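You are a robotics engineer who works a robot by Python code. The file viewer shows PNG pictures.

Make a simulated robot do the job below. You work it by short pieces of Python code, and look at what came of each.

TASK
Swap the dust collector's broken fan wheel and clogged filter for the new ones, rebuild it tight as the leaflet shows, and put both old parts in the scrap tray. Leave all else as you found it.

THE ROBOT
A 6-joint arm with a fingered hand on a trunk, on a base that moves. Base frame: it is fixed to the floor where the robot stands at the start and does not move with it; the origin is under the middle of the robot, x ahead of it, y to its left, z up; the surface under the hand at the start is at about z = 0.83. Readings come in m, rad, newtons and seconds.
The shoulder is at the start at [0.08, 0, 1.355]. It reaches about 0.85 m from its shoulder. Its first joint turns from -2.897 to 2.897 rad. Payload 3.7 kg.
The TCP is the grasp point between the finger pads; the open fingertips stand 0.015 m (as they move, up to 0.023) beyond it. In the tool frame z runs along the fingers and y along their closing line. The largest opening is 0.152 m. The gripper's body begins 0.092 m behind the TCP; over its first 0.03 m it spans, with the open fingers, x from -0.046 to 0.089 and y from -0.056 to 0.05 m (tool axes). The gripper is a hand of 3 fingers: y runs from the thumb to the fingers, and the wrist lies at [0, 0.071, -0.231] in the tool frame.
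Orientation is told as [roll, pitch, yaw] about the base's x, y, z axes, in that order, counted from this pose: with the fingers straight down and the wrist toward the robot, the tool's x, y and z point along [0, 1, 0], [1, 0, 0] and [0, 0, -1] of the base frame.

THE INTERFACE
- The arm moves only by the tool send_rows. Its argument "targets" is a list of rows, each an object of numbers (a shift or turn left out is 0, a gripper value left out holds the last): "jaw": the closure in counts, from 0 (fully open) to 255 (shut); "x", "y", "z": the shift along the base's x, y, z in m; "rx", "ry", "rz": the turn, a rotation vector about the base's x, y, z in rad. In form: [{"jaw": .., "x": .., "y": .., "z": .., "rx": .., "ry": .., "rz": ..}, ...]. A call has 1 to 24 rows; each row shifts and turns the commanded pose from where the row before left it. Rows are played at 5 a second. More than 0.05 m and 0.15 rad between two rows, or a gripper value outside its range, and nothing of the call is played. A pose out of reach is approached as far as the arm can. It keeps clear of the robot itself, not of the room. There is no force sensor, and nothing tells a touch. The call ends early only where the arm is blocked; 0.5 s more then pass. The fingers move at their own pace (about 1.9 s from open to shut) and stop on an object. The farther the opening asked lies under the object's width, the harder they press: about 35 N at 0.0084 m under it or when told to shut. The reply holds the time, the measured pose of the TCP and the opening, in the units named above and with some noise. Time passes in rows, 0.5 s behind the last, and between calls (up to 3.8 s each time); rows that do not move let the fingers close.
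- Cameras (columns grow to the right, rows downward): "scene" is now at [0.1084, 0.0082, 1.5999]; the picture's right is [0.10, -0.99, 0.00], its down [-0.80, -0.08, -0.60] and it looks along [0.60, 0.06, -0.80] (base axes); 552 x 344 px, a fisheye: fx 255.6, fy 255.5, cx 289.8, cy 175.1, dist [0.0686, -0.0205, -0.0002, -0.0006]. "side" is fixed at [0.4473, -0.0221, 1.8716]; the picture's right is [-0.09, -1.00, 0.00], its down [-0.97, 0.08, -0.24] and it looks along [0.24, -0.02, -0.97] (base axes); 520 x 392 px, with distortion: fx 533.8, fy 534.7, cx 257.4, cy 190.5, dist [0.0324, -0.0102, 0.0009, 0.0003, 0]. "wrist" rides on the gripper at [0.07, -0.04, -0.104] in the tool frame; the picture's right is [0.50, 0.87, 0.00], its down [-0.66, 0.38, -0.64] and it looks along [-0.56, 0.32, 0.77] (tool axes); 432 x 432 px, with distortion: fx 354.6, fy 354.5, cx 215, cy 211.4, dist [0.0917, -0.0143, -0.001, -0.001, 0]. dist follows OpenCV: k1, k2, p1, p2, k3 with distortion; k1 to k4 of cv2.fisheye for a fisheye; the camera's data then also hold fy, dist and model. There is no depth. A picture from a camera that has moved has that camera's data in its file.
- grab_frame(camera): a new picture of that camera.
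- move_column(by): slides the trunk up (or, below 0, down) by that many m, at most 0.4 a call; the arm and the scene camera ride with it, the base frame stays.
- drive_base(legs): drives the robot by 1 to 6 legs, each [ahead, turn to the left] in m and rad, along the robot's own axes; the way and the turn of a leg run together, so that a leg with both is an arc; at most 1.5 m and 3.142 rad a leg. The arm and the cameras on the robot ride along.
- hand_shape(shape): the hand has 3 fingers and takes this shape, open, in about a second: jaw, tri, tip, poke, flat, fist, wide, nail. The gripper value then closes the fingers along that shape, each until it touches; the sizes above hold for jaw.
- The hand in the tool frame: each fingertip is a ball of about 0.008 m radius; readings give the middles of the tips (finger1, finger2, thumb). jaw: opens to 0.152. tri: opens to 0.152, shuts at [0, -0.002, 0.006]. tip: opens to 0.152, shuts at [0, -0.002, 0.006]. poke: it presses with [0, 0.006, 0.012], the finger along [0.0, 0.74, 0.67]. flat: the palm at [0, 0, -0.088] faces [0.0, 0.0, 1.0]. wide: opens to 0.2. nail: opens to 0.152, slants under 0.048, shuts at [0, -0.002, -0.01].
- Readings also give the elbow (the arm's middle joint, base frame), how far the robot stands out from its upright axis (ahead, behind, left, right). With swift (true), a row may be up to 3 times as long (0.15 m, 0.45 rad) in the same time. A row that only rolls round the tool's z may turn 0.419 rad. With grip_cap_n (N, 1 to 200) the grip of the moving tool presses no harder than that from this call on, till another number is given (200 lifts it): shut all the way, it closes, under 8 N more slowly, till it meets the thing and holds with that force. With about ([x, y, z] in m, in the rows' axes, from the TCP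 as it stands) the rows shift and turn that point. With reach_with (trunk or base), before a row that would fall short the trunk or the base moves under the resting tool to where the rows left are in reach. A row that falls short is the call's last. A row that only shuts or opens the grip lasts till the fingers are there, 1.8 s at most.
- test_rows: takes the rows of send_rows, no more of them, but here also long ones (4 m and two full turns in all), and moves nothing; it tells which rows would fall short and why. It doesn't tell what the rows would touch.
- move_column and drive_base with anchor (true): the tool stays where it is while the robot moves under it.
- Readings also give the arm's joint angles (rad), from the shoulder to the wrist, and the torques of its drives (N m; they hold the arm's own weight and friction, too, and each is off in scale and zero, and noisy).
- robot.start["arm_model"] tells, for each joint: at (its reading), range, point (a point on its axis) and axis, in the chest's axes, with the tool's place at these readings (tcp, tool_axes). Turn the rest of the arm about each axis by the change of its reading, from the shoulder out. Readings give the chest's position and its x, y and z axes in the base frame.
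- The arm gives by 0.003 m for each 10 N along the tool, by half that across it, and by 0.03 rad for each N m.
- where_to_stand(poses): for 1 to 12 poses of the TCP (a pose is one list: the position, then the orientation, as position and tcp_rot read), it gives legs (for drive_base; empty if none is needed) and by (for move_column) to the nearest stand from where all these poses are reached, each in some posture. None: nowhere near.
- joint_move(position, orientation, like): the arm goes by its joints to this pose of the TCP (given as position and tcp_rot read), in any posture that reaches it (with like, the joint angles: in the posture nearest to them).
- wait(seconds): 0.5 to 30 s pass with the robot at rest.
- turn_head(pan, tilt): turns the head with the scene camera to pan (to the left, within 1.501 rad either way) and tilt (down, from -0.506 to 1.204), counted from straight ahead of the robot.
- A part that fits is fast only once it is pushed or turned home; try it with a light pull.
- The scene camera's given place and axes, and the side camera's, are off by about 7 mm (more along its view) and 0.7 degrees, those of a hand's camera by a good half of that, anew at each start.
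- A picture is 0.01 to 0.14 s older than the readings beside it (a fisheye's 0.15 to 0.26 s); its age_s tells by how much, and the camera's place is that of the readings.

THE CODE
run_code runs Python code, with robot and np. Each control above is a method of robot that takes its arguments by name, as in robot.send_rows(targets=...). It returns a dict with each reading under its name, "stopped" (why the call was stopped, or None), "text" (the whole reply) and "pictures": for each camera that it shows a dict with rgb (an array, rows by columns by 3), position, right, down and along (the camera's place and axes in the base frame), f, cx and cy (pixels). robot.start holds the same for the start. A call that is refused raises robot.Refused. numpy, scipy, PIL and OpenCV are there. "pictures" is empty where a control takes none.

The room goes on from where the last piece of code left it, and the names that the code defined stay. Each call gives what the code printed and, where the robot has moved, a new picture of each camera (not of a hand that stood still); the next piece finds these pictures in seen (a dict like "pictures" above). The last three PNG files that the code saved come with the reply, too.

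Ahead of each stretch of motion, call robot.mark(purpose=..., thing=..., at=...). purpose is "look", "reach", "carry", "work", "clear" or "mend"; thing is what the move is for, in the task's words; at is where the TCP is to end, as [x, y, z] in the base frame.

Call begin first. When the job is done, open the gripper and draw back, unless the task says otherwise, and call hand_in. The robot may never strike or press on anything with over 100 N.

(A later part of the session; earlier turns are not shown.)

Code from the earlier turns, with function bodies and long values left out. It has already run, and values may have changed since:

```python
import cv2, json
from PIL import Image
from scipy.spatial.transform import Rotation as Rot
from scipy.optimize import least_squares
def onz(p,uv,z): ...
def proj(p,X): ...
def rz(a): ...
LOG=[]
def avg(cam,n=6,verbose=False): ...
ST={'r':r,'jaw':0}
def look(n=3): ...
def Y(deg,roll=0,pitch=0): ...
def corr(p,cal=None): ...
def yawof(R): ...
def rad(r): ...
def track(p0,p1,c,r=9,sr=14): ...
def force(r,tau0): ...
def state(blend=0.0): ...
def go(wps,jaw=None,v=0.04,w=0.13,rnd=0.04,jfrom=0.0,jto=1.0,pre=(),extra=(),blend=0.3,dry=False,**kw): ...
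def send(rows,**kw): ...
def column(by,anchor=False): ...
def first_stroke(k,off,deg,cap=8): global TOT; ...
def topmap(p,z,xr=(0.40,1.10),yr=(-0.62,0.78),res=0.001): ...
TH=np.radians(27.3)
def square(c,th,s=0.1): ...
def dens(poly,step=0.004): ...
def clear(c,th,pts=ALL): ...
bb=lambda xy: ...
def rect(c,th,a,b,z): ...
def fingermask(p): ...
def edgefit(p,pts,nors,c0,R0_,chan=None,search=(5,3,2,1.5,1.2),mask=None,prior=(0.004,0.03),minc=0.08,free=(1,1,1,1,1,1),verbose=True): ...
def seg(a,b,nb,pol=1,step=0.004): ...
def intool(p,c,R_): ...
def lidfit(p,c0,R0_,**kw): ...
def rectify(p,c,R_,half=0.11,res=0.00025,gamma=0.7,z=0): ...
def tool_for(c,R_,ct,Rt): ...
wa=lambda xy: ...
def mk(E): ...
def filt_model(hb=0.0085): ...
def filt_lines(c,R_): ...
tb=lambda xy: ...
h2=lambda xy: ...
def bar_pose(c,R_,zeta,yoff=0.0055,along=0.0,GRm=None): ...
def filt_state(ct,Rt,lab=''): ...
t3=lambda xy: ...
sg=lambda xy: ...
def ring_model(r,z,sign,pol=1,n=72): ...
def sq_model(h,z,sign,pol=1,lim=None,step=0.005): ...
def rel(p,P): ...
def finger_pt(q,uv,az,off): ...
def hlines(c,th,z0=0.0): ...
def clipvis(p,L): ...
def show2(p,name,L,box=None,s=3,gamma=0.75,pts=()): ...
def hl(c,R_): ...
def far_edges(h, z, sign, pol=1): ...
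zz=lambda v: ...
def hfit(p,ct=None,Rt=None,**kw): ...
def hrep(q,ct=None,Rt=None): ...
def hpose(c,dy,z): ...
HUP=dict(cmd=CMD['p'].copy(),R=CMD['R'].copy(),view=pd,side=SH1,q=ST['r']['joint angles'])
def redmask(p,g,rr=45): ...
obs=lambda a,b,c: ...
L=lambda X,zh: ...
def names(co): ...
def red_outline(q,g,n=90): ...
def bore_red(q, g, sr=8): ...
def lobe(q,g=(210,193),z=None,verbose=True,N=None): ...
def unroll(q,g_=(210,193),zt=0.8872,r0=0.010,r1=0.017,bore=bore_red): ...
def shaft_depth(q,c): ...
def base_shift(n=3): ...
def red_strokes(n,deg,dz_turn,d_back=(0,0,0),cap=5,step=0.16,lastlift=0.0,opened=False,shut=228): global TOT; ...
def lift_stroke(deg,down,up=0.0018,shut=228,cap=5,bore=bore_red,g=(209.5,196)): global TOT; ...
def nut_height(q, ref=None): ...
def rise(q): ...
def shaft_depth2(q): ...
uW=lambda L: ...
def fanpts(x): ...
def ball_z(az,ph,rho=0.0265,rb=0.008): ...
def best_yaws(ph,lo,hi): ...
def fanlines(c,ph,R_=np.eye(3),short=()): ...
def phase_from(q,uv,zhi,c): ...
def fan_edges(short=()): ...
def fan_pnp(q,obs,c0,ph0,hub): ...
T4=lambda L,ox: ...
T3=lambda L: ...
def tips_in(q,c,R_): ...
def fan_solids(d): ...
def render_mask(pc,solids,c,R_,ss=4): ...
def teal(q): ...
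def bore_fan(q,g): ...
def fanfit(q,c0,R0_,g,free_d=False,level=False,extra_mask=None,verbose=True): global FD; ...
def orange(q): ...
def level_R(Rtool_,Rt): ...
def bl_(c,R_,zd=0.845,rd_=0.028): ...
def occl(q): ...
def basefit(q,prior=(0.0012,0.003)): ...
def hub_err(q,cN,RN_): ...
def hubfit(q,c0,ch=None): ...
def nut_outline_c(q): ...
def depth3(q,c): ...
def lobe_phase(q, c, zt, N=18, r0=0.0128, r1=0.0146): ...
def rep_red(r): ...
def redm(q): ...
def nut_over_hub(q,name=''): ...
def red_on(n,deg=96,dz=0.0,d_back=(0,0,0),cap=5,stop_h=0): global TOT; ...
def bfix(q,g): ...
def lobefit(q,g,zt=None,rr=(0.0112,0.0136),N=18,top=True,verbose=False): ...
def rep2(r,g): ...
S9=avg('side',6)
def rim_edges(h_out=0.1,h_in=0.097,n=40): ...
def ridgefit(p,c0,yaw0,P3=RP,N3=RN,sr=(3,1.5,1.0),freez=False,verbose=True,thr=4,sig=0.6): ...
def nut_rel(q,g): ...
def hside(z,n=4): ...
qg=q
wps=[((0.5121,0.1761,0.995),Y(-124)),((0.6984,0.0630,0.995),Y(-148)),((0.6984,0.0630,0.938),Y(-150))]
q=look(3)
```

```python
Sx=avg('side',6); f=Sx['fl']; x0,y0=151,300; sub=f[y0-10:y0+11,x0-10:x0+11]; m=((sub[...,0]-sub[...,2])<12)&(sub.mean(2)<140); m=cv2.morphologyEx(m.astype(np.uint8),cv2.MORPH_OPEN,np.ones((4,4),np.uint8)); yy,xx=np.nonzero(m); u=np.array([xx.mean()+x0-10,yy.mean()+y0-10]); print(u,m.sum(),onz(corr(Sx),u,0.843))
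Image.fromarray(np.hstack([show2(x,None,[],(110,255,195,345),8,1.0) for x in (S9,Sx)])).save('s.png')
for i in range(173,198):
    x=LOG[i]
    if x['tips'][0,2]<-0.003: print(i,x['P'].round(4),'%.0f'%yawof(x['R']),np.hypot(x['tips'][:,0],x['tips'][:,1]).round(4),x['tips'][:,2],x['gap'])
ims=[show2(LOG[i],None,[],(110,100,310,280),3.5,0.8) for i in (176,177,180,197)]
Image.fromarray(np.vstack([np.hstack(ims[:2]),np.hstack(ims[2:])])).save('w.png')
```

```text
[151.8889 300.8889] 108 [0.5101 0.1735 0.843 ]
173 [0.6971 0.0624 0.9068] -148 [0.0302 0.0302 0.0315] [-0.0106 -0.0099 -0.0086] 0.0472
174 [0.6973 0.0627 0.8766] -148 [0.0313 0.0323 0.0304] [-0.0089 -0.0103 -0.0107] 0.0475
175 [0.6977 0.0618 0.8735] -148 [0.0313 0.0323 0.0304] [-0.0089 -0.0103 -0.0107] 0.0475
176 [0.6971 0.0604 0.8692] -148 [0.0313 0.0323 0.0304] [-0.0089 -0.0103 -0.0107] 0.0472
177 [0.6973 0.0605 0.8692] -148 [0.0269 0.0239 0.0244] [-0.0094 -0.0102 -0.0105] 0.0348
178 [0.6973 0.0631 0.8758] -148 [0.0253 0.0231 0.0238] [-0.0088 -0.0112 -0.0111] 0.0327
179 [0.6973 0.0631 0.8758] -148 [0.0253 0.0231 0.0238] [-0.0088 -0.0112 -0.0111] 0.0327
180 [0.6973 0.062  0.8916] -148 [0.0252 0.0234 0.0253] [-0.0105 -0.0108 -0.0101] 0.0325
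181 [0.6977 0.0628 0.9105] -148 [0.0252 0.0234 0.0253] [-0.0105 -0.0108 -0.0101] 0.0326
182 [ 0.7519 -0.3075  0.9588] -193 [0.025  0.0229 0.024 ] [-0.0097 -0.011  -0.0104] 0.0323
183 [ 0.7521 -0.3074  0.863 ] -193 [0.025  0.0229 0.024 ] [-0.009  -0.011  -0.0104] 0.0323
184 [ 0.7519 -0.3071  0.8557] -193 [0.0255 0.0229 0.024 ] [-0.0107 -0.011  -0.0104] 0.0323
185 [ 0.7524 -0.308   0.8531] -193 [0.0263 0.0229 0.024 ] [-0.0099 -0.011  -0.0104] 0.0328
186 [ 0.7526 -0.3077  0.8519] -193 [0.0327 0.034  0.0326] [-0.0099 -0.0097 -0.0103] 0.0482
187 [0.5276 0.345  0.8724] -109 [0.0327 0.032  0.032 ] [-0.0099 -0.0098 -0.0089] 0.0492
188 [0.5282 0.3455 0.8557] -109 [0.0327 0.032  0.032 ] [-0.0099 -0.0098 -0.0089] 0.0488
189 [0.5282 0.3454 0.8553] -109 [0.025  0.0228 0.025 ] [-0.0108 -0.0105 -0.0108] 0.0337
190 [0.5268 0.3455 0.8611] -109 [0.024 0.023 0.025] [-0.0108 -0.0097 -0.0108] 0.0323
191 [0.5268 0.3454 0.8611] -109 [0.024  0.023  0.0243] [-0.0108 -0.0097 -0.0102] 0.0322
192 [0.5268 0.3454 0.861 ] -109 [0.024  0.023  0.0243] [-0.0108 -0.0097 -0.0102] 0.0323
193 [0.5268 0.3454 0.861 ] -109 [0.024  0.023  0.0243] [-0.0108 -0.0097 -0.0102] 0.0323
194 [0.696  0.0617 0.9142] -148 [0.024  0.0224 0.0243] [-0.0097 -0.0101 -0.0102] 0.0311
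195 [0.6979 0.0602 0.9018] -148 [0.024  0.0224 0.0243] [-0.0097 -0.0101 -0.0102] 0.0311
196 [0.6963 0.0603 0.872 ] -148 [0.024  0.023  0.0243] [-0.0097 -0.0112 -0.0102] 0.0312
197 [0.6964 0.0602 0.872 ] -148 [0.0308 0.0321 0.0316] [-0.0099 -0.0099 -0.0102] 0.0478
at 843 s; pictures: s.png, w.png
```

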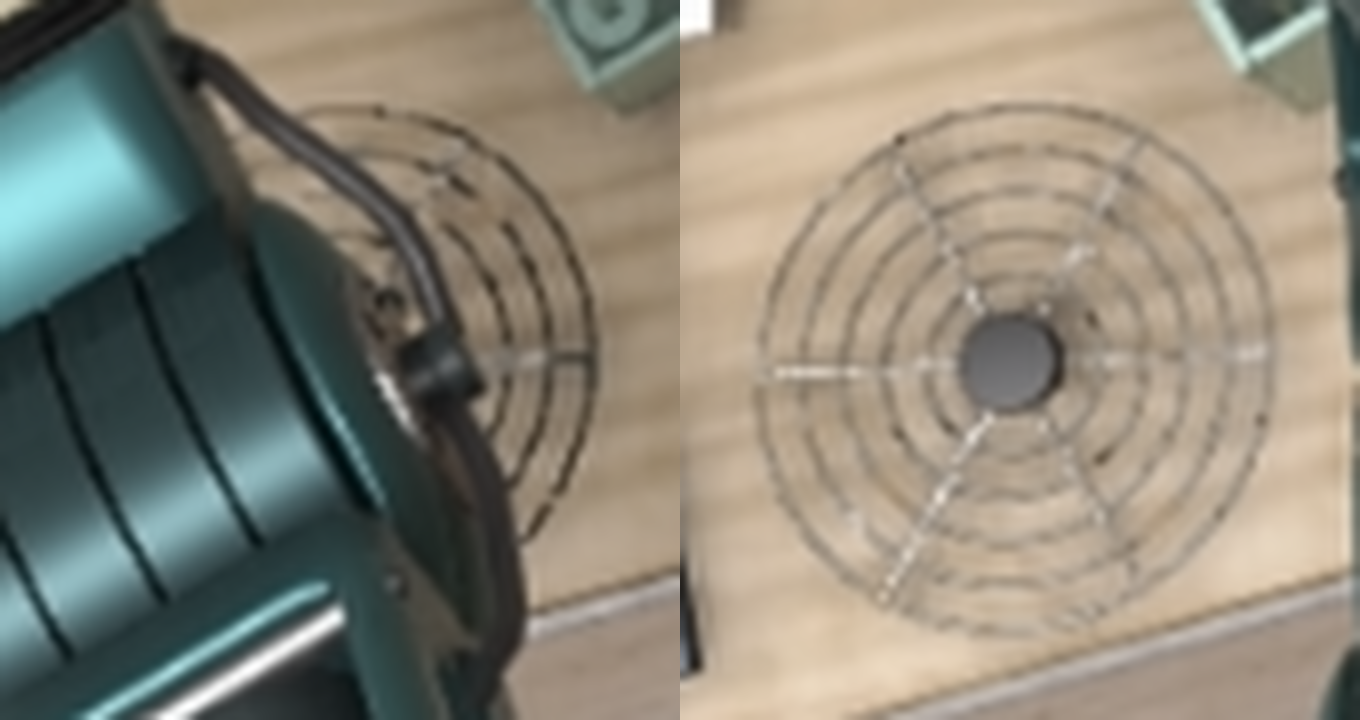

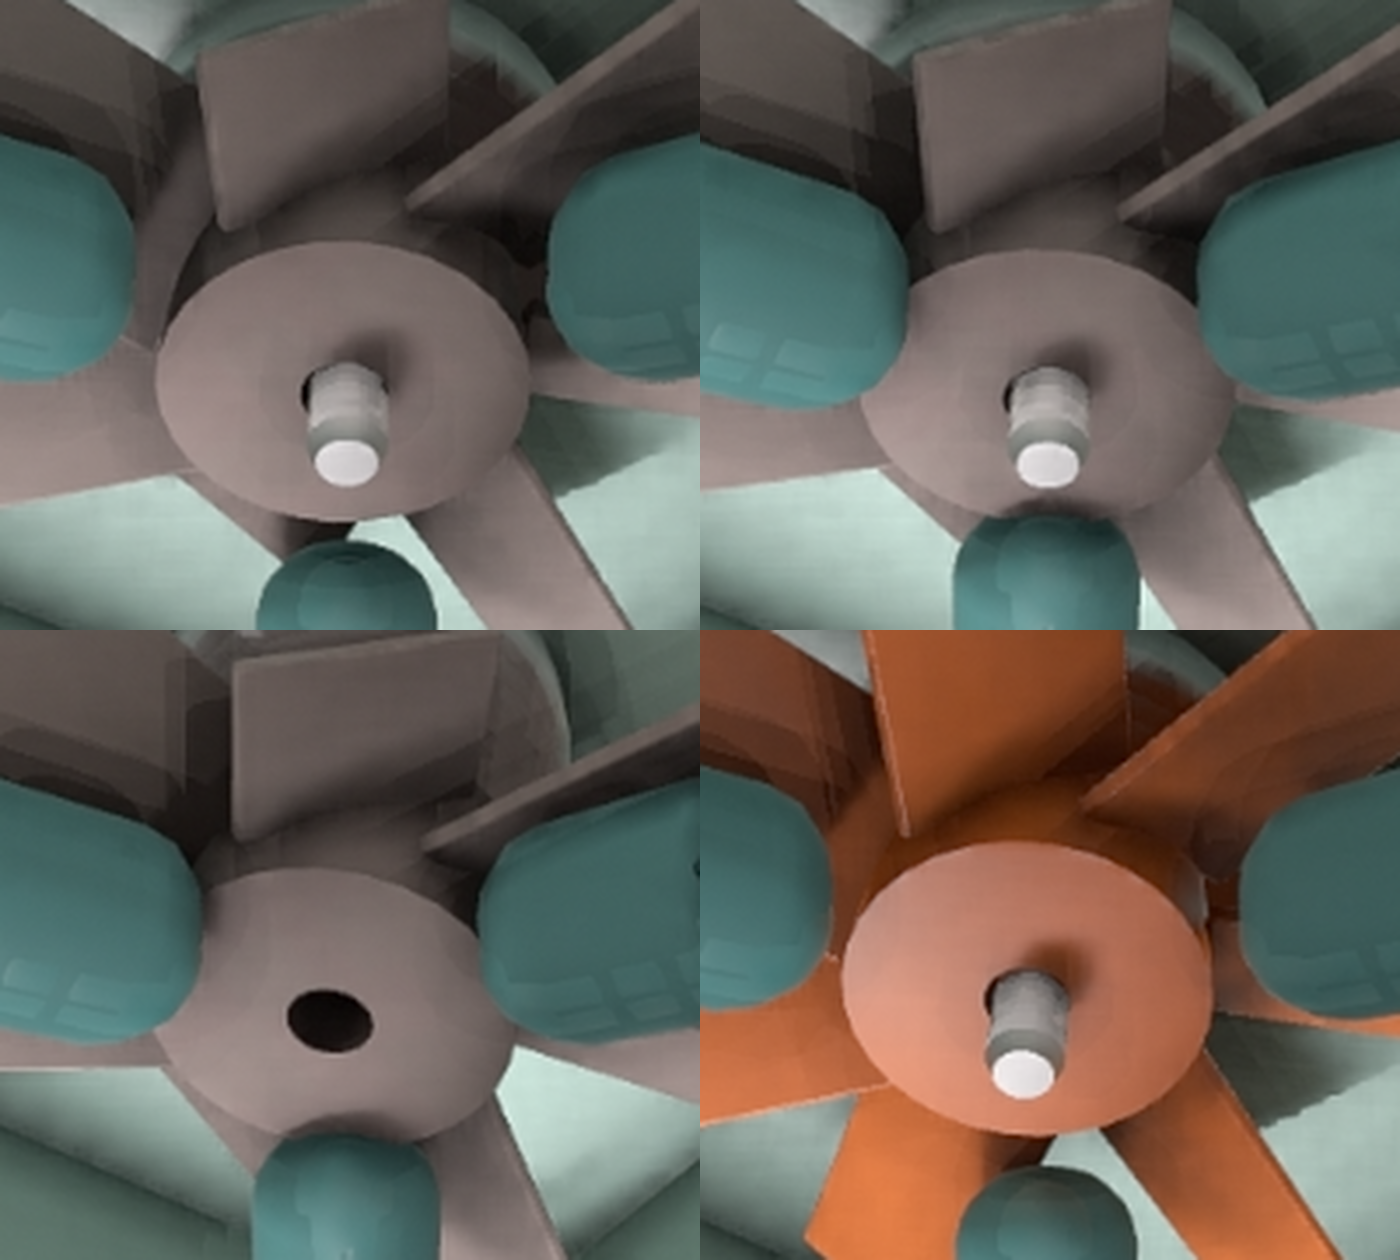

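```python
u1=track(HUP['side'],Sx,(151,300),r=9,sr=5)[0]; d=onz(corr(Sx),u1,0.84)-onz(corr(Sx),(151,300),0.84); print(u1,d)
gx,gy=0.5124+d[0],0.1763+d[1]
robot.mark(purpose="mend",thing="wire guard (slipped, regrip)",at=[gx,gy,0.834])
go([((0.6984,0.063,0.995),Y(-146)),((0.60,0.123,0.997),Y(-133))],rnd=0.035,blend=0)
r=robot.hand_shape(shape='nail'); ST['r']=r; ST['jaw']=0
go([((gx+0.002,gy,0.985),Y(-122)),((gx,gy,0.856),Y(-120))],jaw=190,jfrom=0,jto=0.75,rnd=0.04,v=0.03)
q=look(3); print(rad(ST['r']),q['gap']); show2(q,'w.png',[],(100,80,320,280),4,0.8)
```

```text
[150.8939 299.7346] [0.0005 0.0002 0.    ]
t 845.4 cmd [0.6   0.123 0.997] yaw -133.0 err mm [-0.5  0.   0.6] deg [-0.09 -0.12  0.06] gap 0.0112 h 1.3655 q [0.152, 0.229, 0.0, 2.265, 0.463, -1.894, 2.705]
t 849.2 cmd [0.5129 0.1764 0.856 ] yaw -120.0 err mm [ 0.8  0.4 -0.9] deg [ 0.24 -0.24 -0.05] gap 0.0447 h 1.3655 q [-0.065, -0.168, 0.0, 2.115, 0.45, -1.4, 2.461]
(array([0.0282, 0.0275, 0.0336]), array([-0.0104, -0.0095, -0.0059])) 0.0447
at 849 s; pictures: scene, wrist, side, w.png
```

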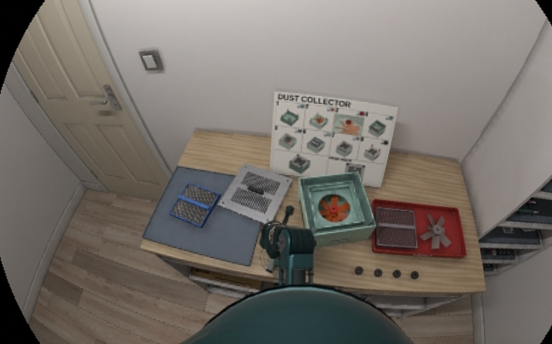

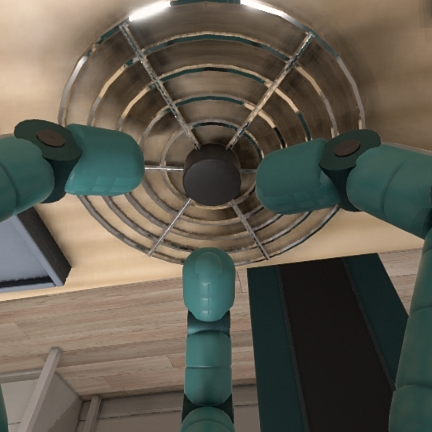

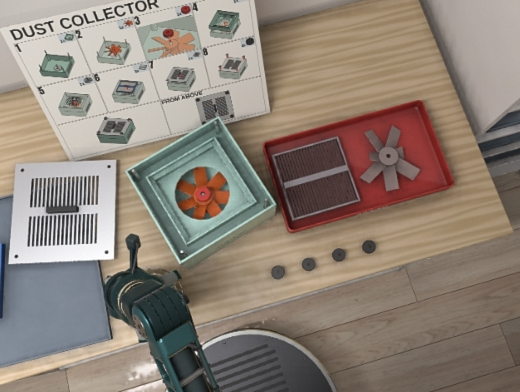

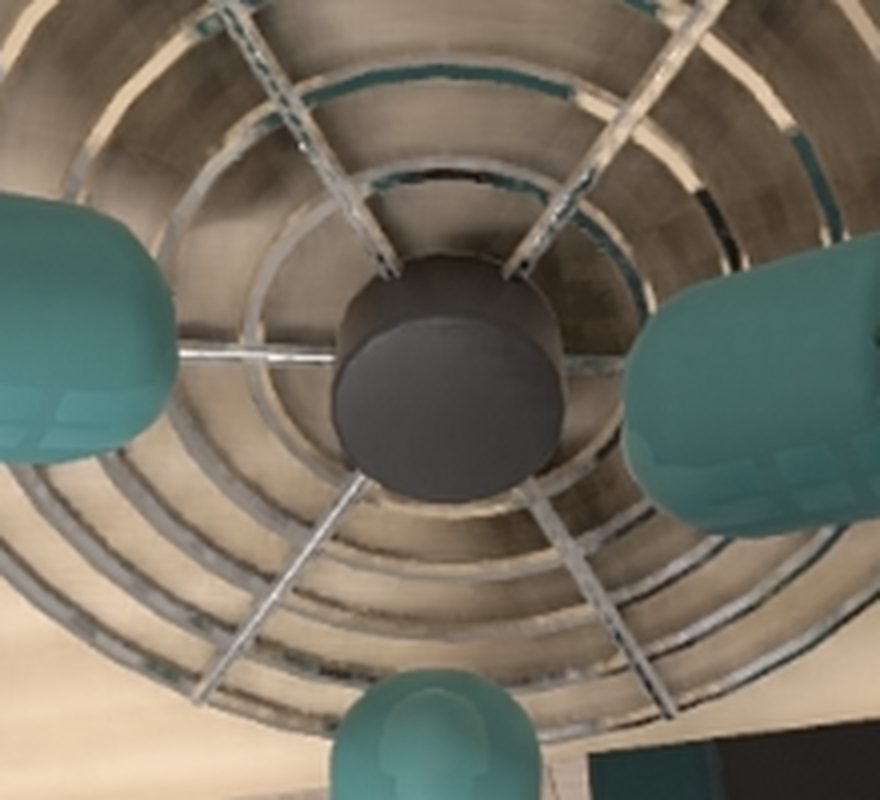

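```python
go([((0.5127,0.1758,0.8365),Y(-120))],jaw=196,jfrom=0,jto=0.4,v=0.01,blend=0)
q=look(3); print(rad(ST['r']),q['gap'],ST['r']['joint torques']); tauG=np.array(ST['r']['joint torques']); show2(q,'w.png',[],(100,100,320,300),4,0.8)
```

```text
t 850.1 cmd [0.5127 0.1758 0.8365] yaw -120.0 err mm [-0.4  0.1  0.8] deg [ 0.17 -0.24 -0.05] gap 0.0347 h 1.3655 q [-0.065, -0.182, 0.0, 2.056, 0.457, -1.335, 2.428]
(array([0.0246, 0.0243, 0.0255]), array([-0.0101, -0.011 , -0.0102])) 0.0347 [0.15, 2.24, -0.32, 5.26, 0.44, 0.65, -0.09]
at 850 s; pictures: scene, wrist, side, w.png
```

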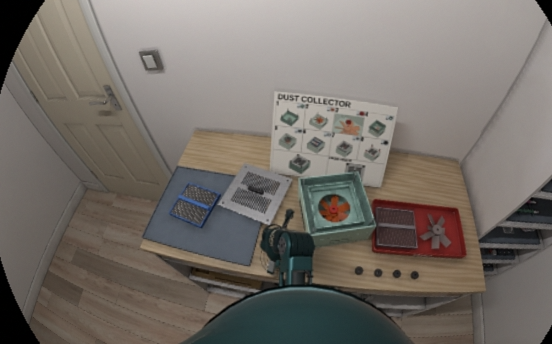

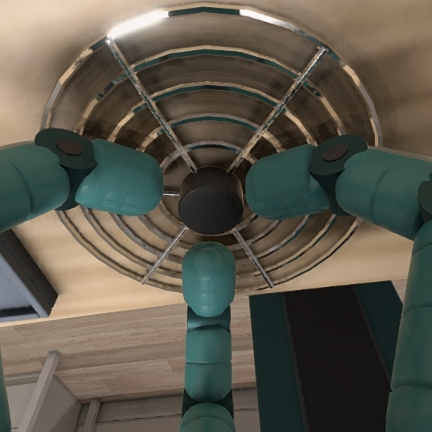

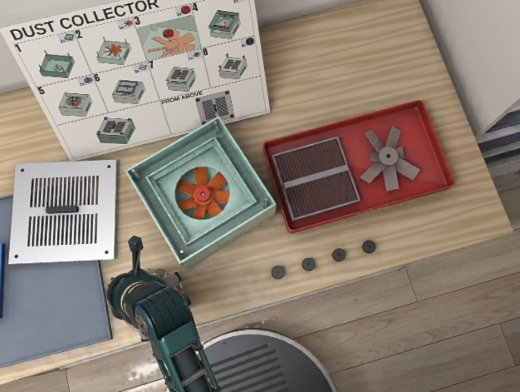

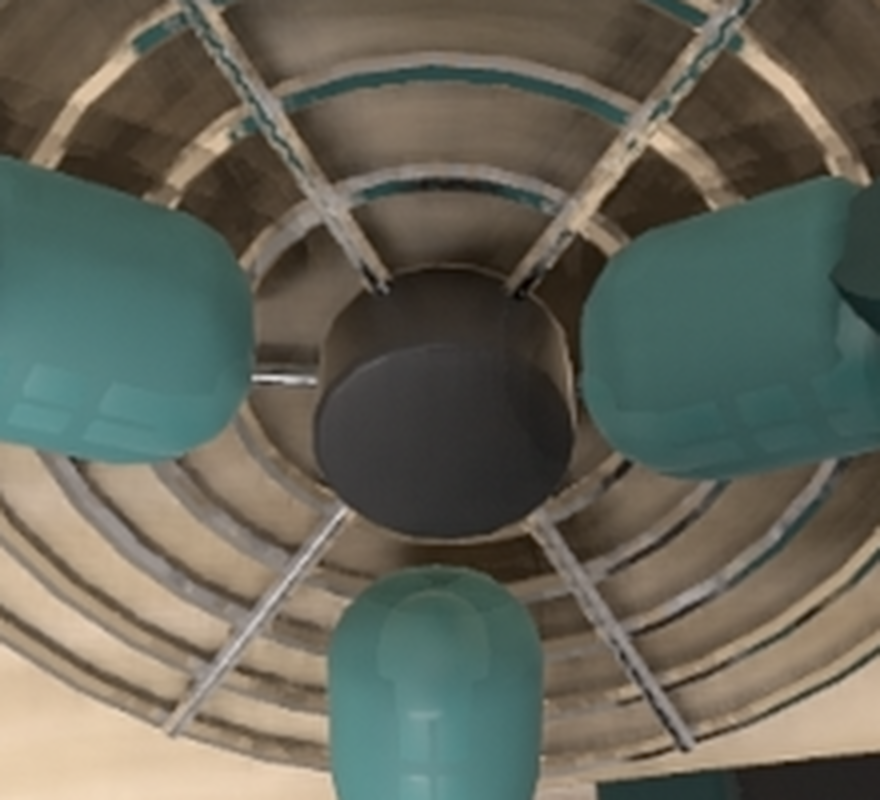

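```python
r=send([dict(z=-0.0015),dict(z=-0.0013),dict(z=0.0)]); state(); print(rad(r),force(r,tauG)[0].round(1))
r=send([dict(jaw=250),dict(z=0.0),dict(z=0.0)],grip_cap_n=7); qg=look(3); print(rad(r),r['finger_gap'])
robot.mark(purpose="carry",thing="wire guard",at=[0.6984,0.063,0.905])
if r['finger_gap']<0.026:
    r=send([dict(z=0.002),dict(z=0.004),dict(z=0.004),dict(z=0.002)]); state()
q=look(3); print(rad(ST['r']),q['gap'])
Image.fromarray(np.hstack([show2(x,None,[],(140,140,280,280),5,0.8) for x in (qg,q)])).save('w.png')
```

```text
t 850.7 cmd [0.5127 0.1758 0.8337] yaw -120.0 err mm [-0.8  0.2  1.2] deg [ 0.23 -0.29 -0.12] gap 0.0348 h 1.3655 q [-0.065, -0.183, 0.0, 2.049, 0.457, -1.328, 2.424]
(array([0.0256, 0.0249, 0.0255]), array([-0.0099, -0.0106, -0.0102])) [-0.2  0.4 -1.4]
(array([0.0175, 0.018 , 0.0174]), array([-0.0096, -0.0103, -0.0111])) 0.0199
t 853.2 cmd [0.5127 0.1758 0.8457] yaw -120.0 err mm [-0.1  0.1  0.5] deg [ 0.26 -0.35 -0.08] gap 0.0186 h 1.3655 q [-0.065, -0.178, 0.0, 2.091, 0.454, -1.367, 2.443]
(array([0.0175, 0.018 , 0.0174]), array([-0.0096, -0.0103, -0.0111])) 0.0186
at 853 s; pictures: scene, wrist, side, w.png
```

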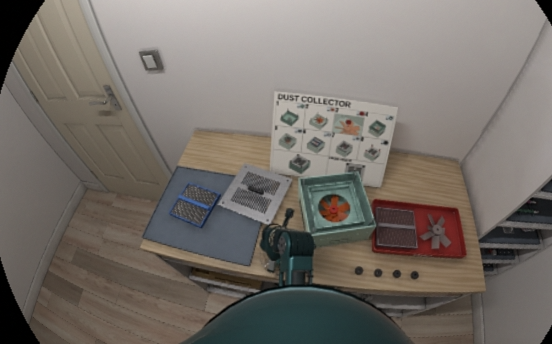

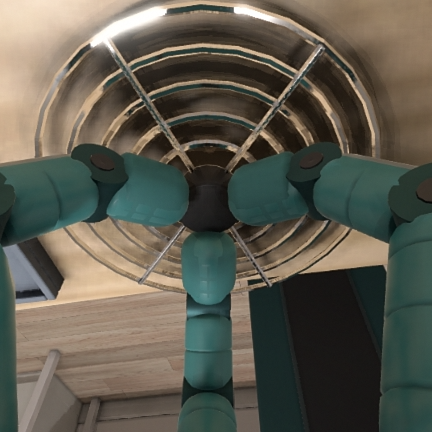

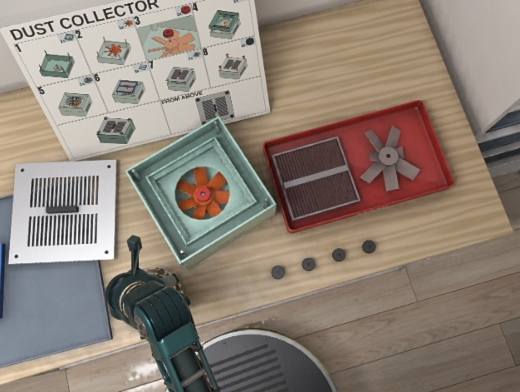

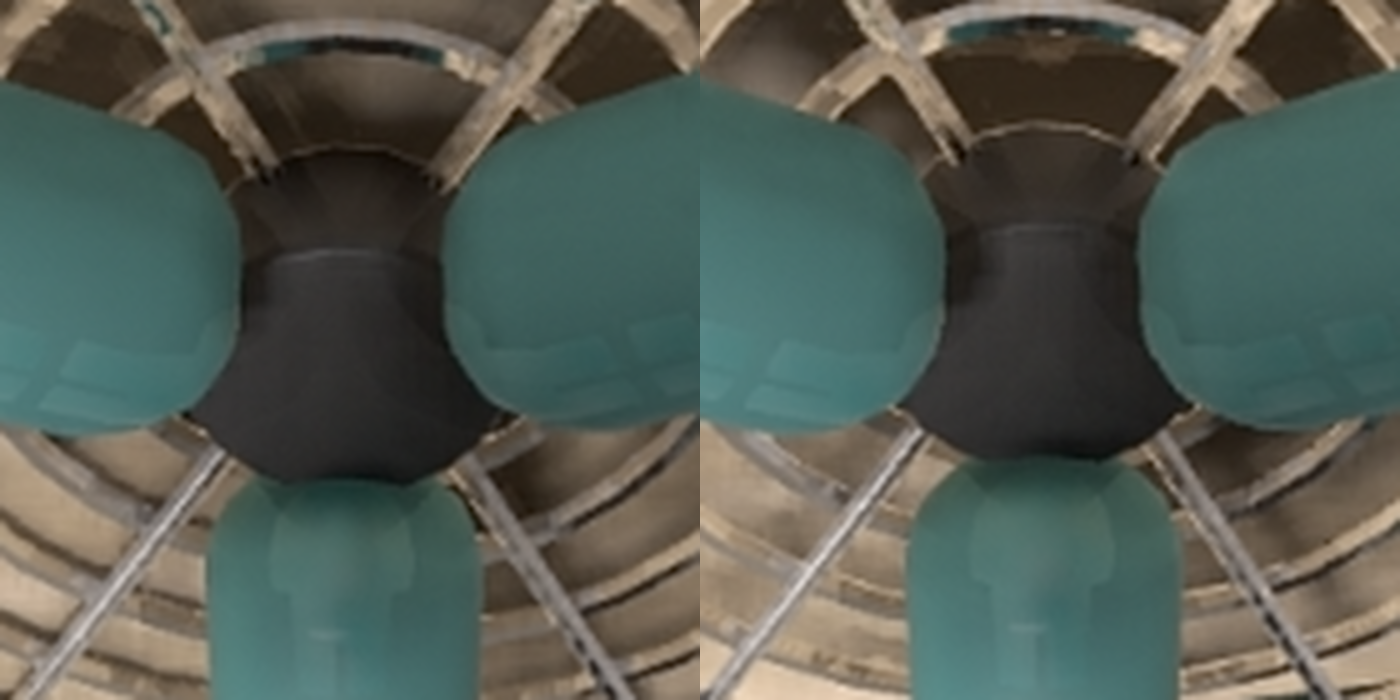

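```python
q1=q; r=robot.wait(seconds=3); ST['r']=r; q=look(3); print(rad(r),q['gap'])
for c in [(209,165),(190,150),(228,150),(209,143),(178,235),(209,234)]:
    print(c,np.round(track(qg,q1,c,r=7,sr=8)[0]-c,2),np.round(track(q1,q,c,r=7,sr=6)[0]-c,2))
Image.fromarray(np.hstack([show2(x,None,[],(140,140,280,280),5,0.8) for x in (q1,q)])).save('w.png')
```

```text
(array([0.017 , 0.018 , 0.0173]), array([-0.0097, -0.0103, -0.0097])) 0.0183
(209, 165) [-0.71 -3.87] [-1.81 -0.69]
(190, 150) [-0.72 -3.97] [ 0.56 -1.21]
(228, 150) [-2.95 -4.85] [0.98 0.8 ]
(209, 143) [ 2.59 -4.17] [5.17 0.21]
(178, 235) [ 0.06 -4.62] [-3.2  -2.18]
(209, 234) [-1.97 -4.87] [-0.79 -0.84]
at 856 s; pictures: scene, wrist, side, w.png
```

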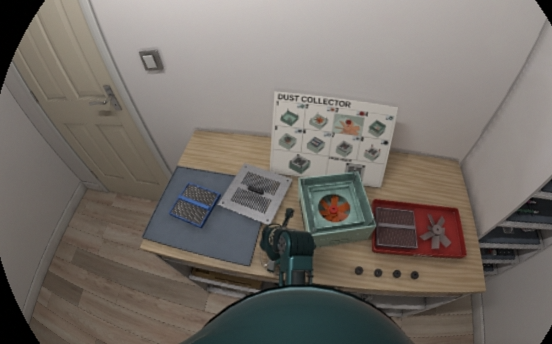

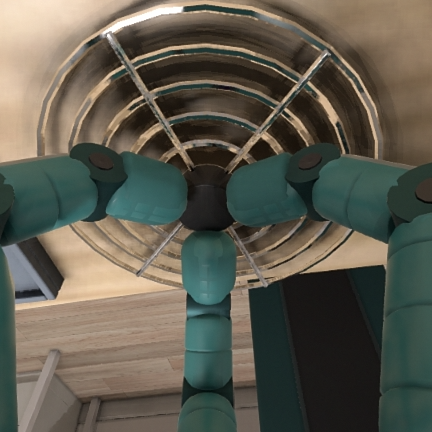

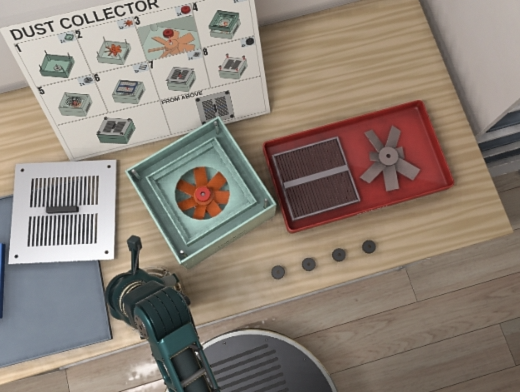

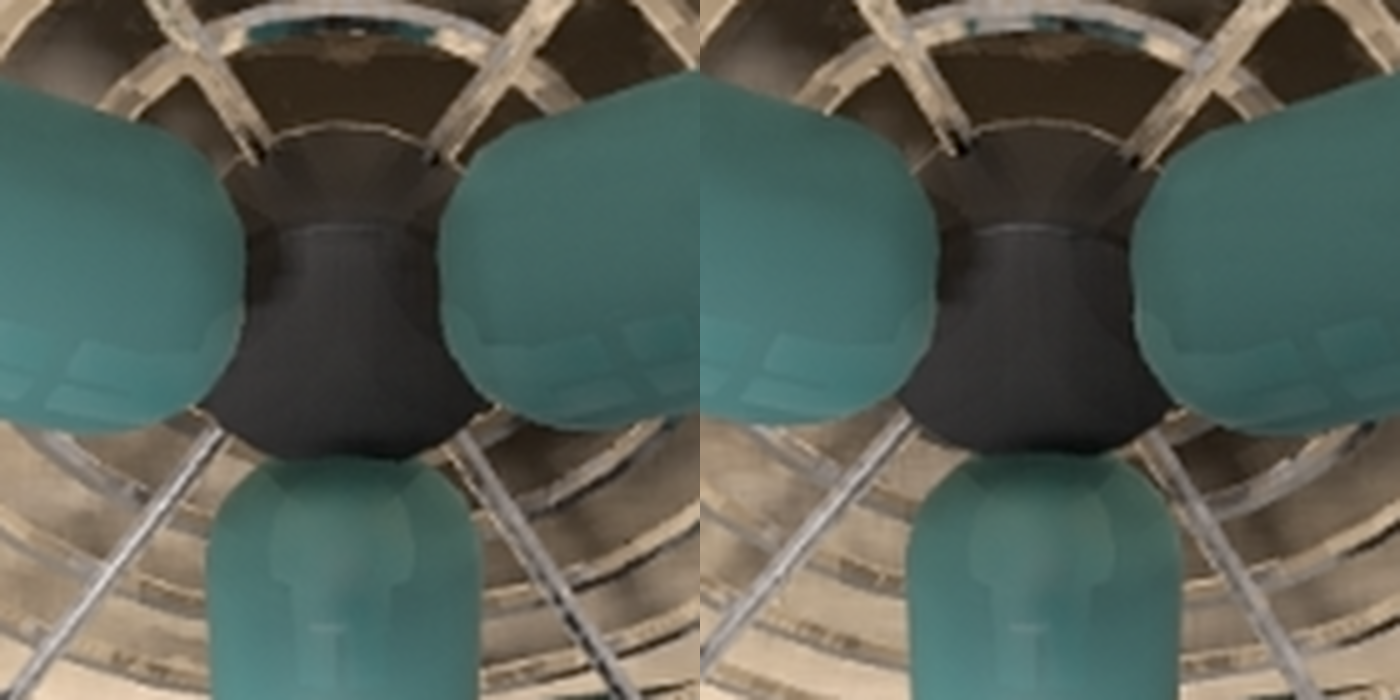

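```python
q1=q
n=16; w_=np.sin(np.linspace(0,np.pi,n+2))[1:-1]; w_/=w_.sum()
r=send([dict(z=float(0.130*x),rz=float(np.radians(-4)*x)) for x in w_]); state()
q=look(3); print(rad(r),q['gap'])
Image.fromarray(np.hstack([show2(x,None,[],(140,140,280,280),5,0.8) for x in (q1,q)])).save('w.png')
```

```text
t 859.9 cmd [0.5127 0.1758 0.9757] yaw -124.0 err mm [-0.5 -0.3  0.3] deg [-0.01  0.22  0.15] gap 0.0188 h 1.3655 q [-0.077, 0.019, 0.0, 2.45, 0.421, -1.859, 2.74]
(array([0.0161, 0.0178, 0.018 ]), array([-0.0106, -0.012 , -0.0101])) 0.0188
at 860 s; pictures: scene, wrist, side, w.png
```

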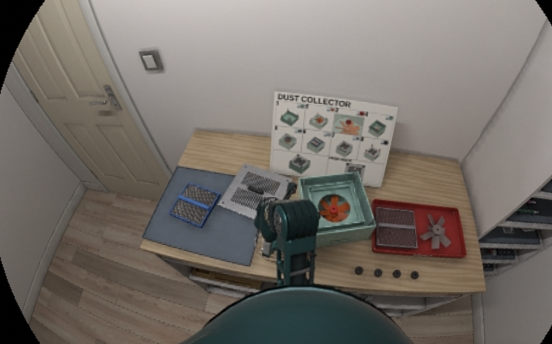

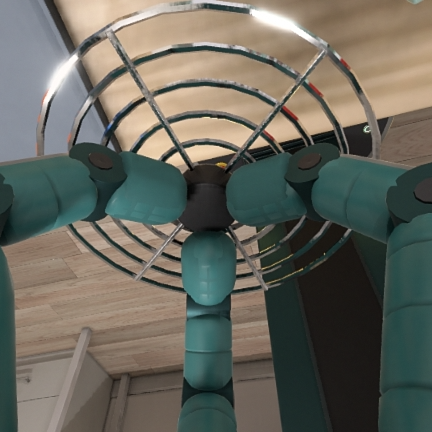

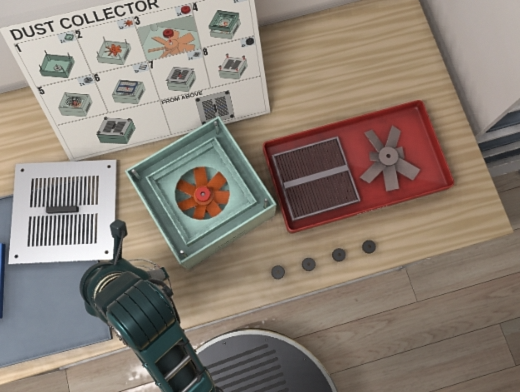

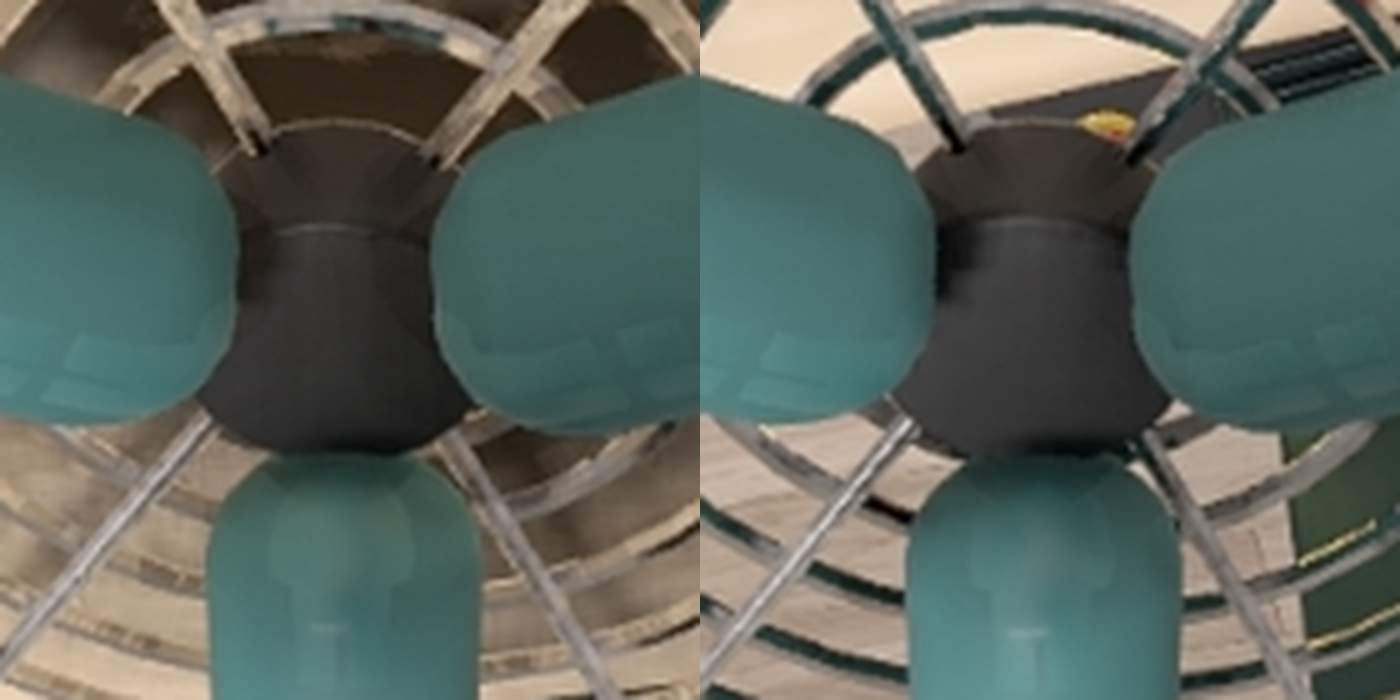

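```python
q1=q
wps=[((0.6982,0.0628,0.981),Y(-147)),((0.6982,0.0628,0.927),Y(-150))]
go(wps,v=0.017,rnd=0.025)
q=look(3); print(rad(ST['r']),q['gap'])
show2(q,'w.png',hl(np.array([0.6975,0.062,0.9405]),rz(TH)),(0,0,432,432),2.2,0.8)
Image.fromarray(np.hstack([show2(x,None,[],(140,140,280,280),5,0.8) for x in (q1,q)])).save('w2.png')
```

```text
t 864.2 cmd [0.6982 0.0628 0.927 ] yaw -150.0 err mm [0.8 1.5 0.2] deg [ 0.06 -0.14  0.2 ] gap 0.0178 h 1.3655 q [0.29, 0.321, 0.0, 1.798, 0.353, -1.503, 2.665]
(array([0.0161, 0.0161, 0.018 ]), array([-0.0106, -0.0099, -0.0101])) 0.0178
at 864 s; pictures: scene, wrist, side, w.png, w2.png
```

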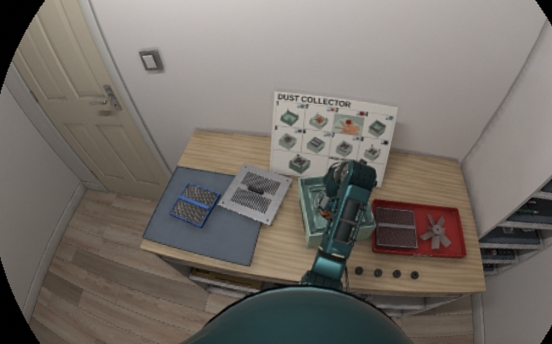

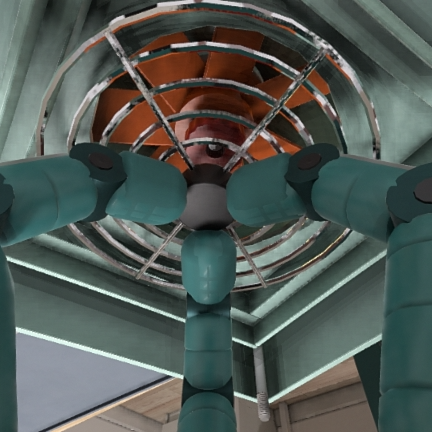

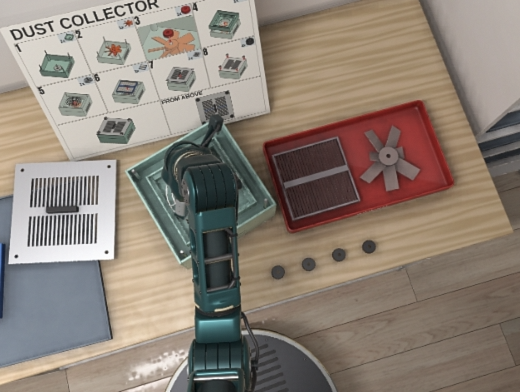

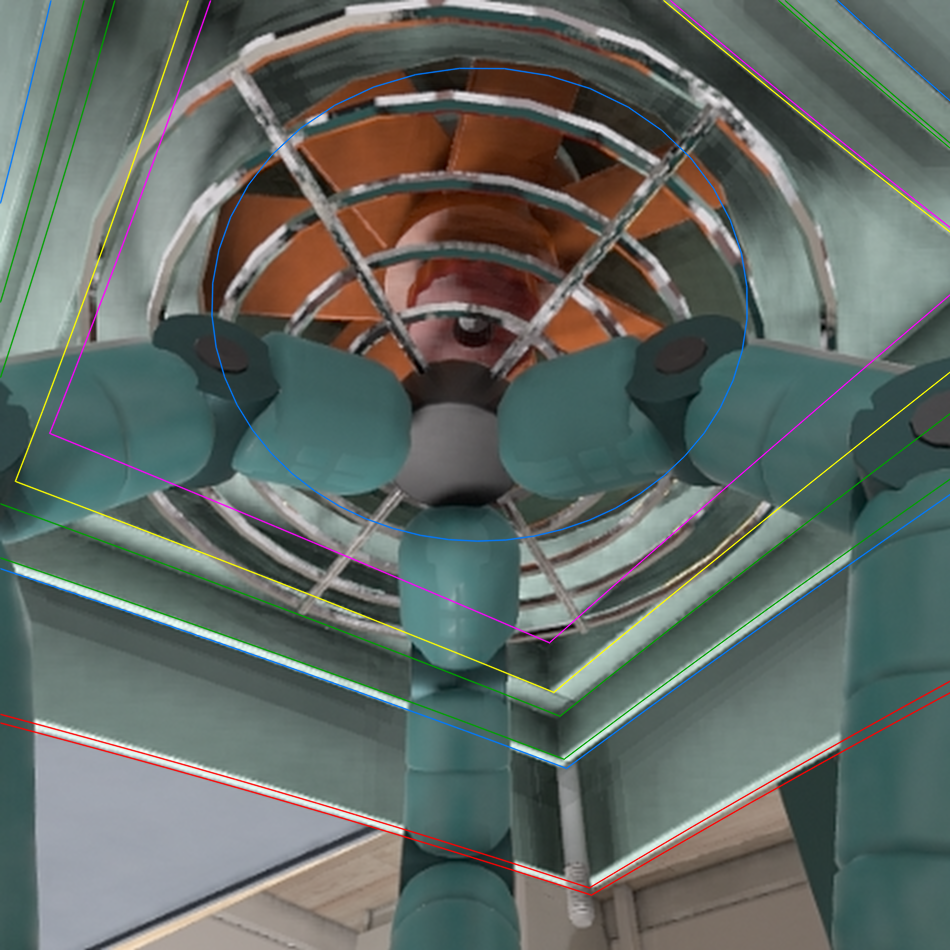

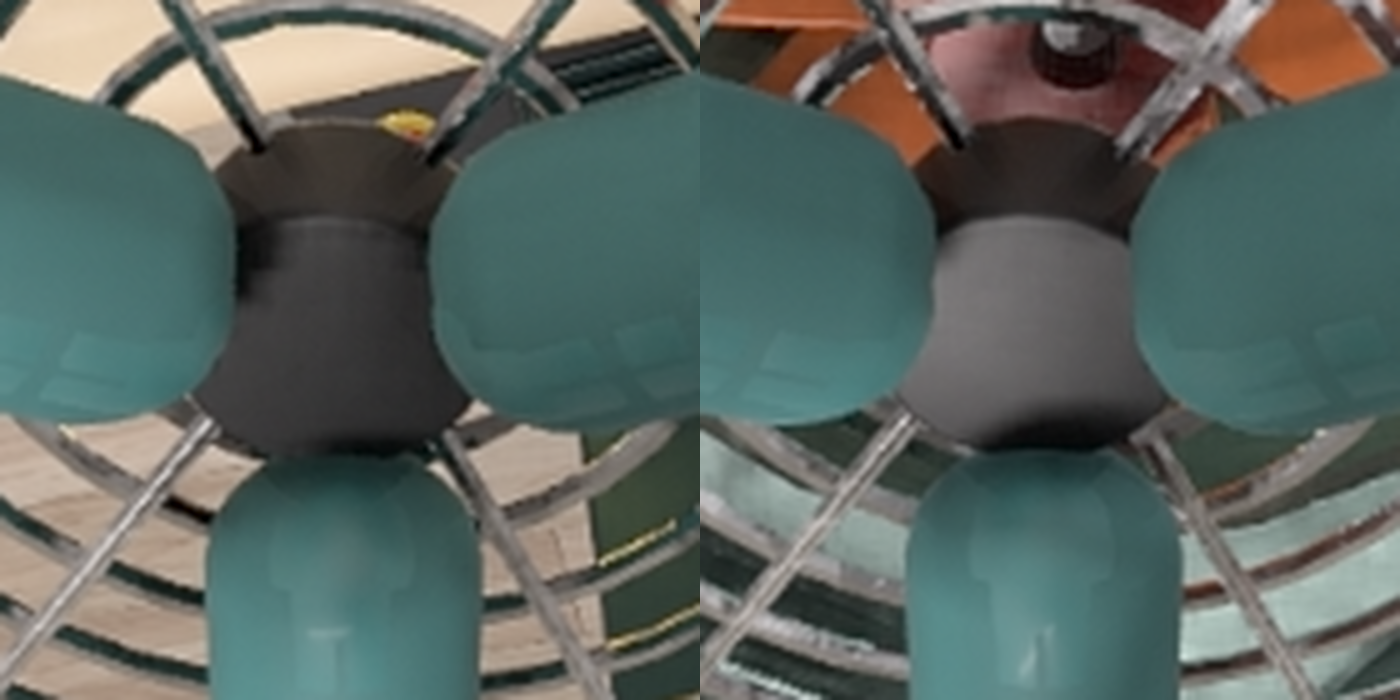

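```python
pts=np.array([(88,290),(100,215),(140,145),(238,68),(330,25),(450,10),(600,38),(715,100),(800,205),(830,300),(770,510),(700,580),(585,628),(302,610),(165,500)])/2.2-0.27
pc=corr(q)
def ringres(x,rr):
    R_=Rot.from_rotvec([x[3],x[4],0]).as_matrix(); A=np.linspace(0,2*np.pi,720); C=x[:3]+(np.c_[np.cos(A),np.sin(A),0*A]*rr)@R_.T; u=proj(pc,C)
    d=np.linalg.norm(u[None]-pts[:,None],axis=2); k=d.argmin(1); t=u[(k+1)%720]-u[k-1]; t/=np.linalg.norm(t,axis=1)[:,None]; e=pts-u[k]
    kn=proj(pc,(x[:3]+R_@[0,0,0.0105])[None])[0]-(206.8,206.6)
    return np.r_[e[:,0]*t[:,1]-e[:,1]*t[:,0],kn*0.5]
for rr in (0.058,0.059,0.06,0.061):
    s=least_squares(ringres,np.r_[q['P']-[0,0,0.004],0,0],args=(rr,),x_scale=0.001); print(rr,s.x[:3].round(4),np.degrees(s.x[3:]).round(1),np.abs(s.fun).mean().round(2))
Xn=onz(pc,(473/2.2-0.27,326/2.2-0.27),0.8885); print('nut',Xn,'P',q['P'])
```

```text
0.058 [0.7032 0.0628 0.926 ] [-1.9  1.3] 0.92
0.059 [0.7021 0.0635 0.9242] [-2.   1.3] 0.92
0.06 [0.701  0.0642 0.9224] [-2.   1.3] 0.92
0.061 [0.6999 0.065  0.9206] [-2.   1.3] 0.92
nut [0.6989 0.0626 0.8885] P [0.6991 0.0646 0.9276]
at 864 s; pictures: none, as the robot has not moved
```

```python
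r=send([dict(x=-0.0012,y=-0.0007,z=-0.002),dict(x=-0.0012,y=-0.0007,z=-0.005),dict(z=-0.006),dict(z=-0.005),dict(z=-0.003),dict(z=-0.0015)]); state()
q=look(3); print(rad(r),q['gap'],r['joint torques'])
show2(q,'w.png',hl(np.array([0.6975,0.062,0.9405]),rz(TH)),(0,0,432,432),2.2,0.8)
```

```text
t 865.9 cmd [0.6961 0.0618 0.9045] yaw -149.9 err mm [0.1 0.5 9.7] deg [ 0.2  -0.86  0.14] gap 0.0213 h 1.3646 q [0.295, 0.297, 0.0, 1.773, 0.36, -1.449, 2.642]
(array([0.0183, 0.0172, 0.017 ]), array([-0.0113, -0.0116, -0.0107])) 0.0213 [-0.12, 2.09, -0.15, -0.24, -0.36, -0.42, -0.08]
at 866 s; pictures: scene, wrist, side, w.png
```

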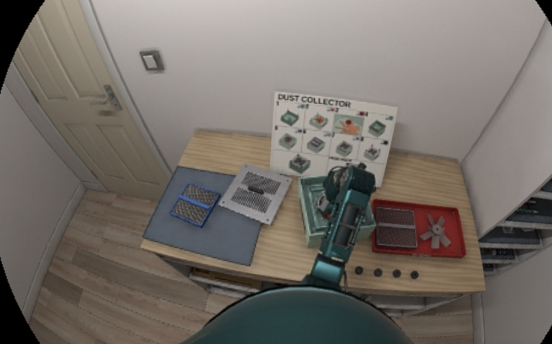

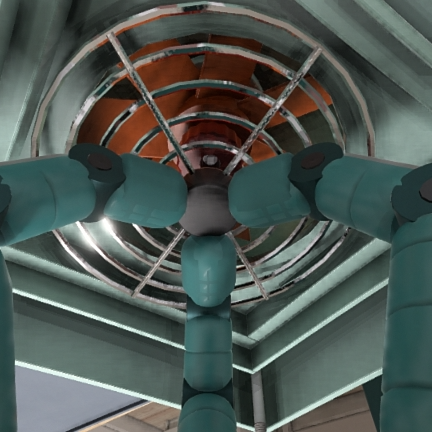

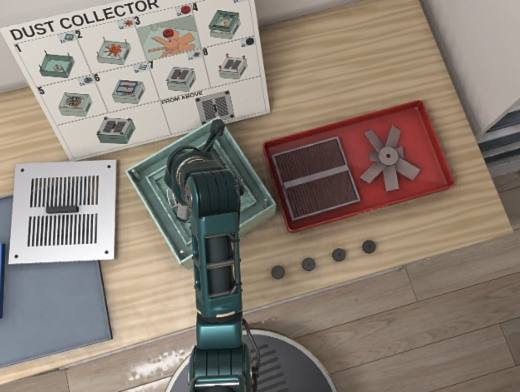

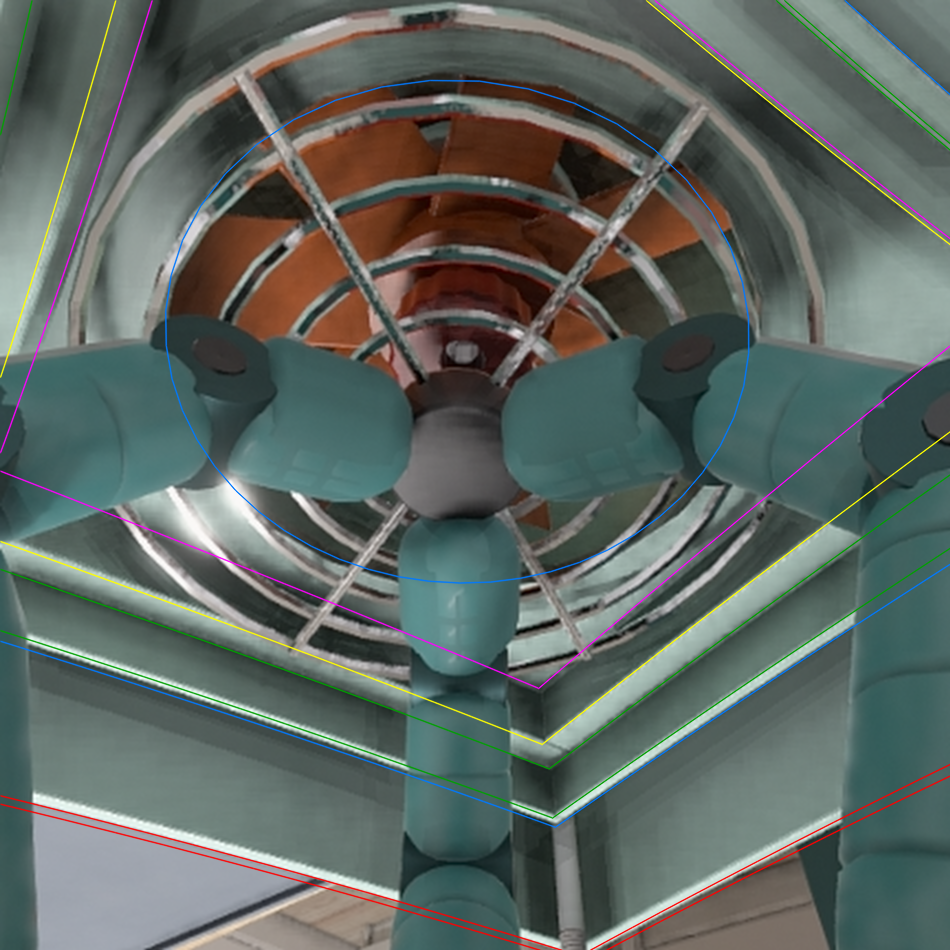

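```python
qp=q
robot.mark(purpose="mend",thing="wire guard (caught on ledge)",at=[0.698,0.062,0.905])
r=send([dict(z=0.005),dict(z=0.005),dict(z=0.002)]); state()
q=look(4); print(rad(r),q['gap'],r['joint torques'])
a,b,c,R_=hfit(q,None,None)
print(c,Rot.from_matrix(R_).as_euler('xyz',degrees=True))
Image.fromarray(np.hstack([show2(x,None,[],(0,0,432,380),2.2,0.7) for x in (qp,q)])).save('w.png')
```

```text
t 867.0 cmd [0.6961 0.0618 0.9165] yaw -149.9 err mm [-0.3 -1.   0.7] deg [ 0.05 -0.07  0.22] gap 0.0188 h 1.3643 q [0.295, 0.302, 0.0, 1.785, 0.356, -1.477, 2.651]
(array([0.0171, 0.0166, 0.0171]), array([-0.0103, -0.012 , -0.0107])) 0.0188 [-0.04, 9.75, -0.24, 4.6, 0.25, 0.63, 0.0]
[0.6973 0.0617 0.9407] [-0.1544 -0.1111 27.3166]
at 867 s; pictures: scene, wrist, side, w.png
```

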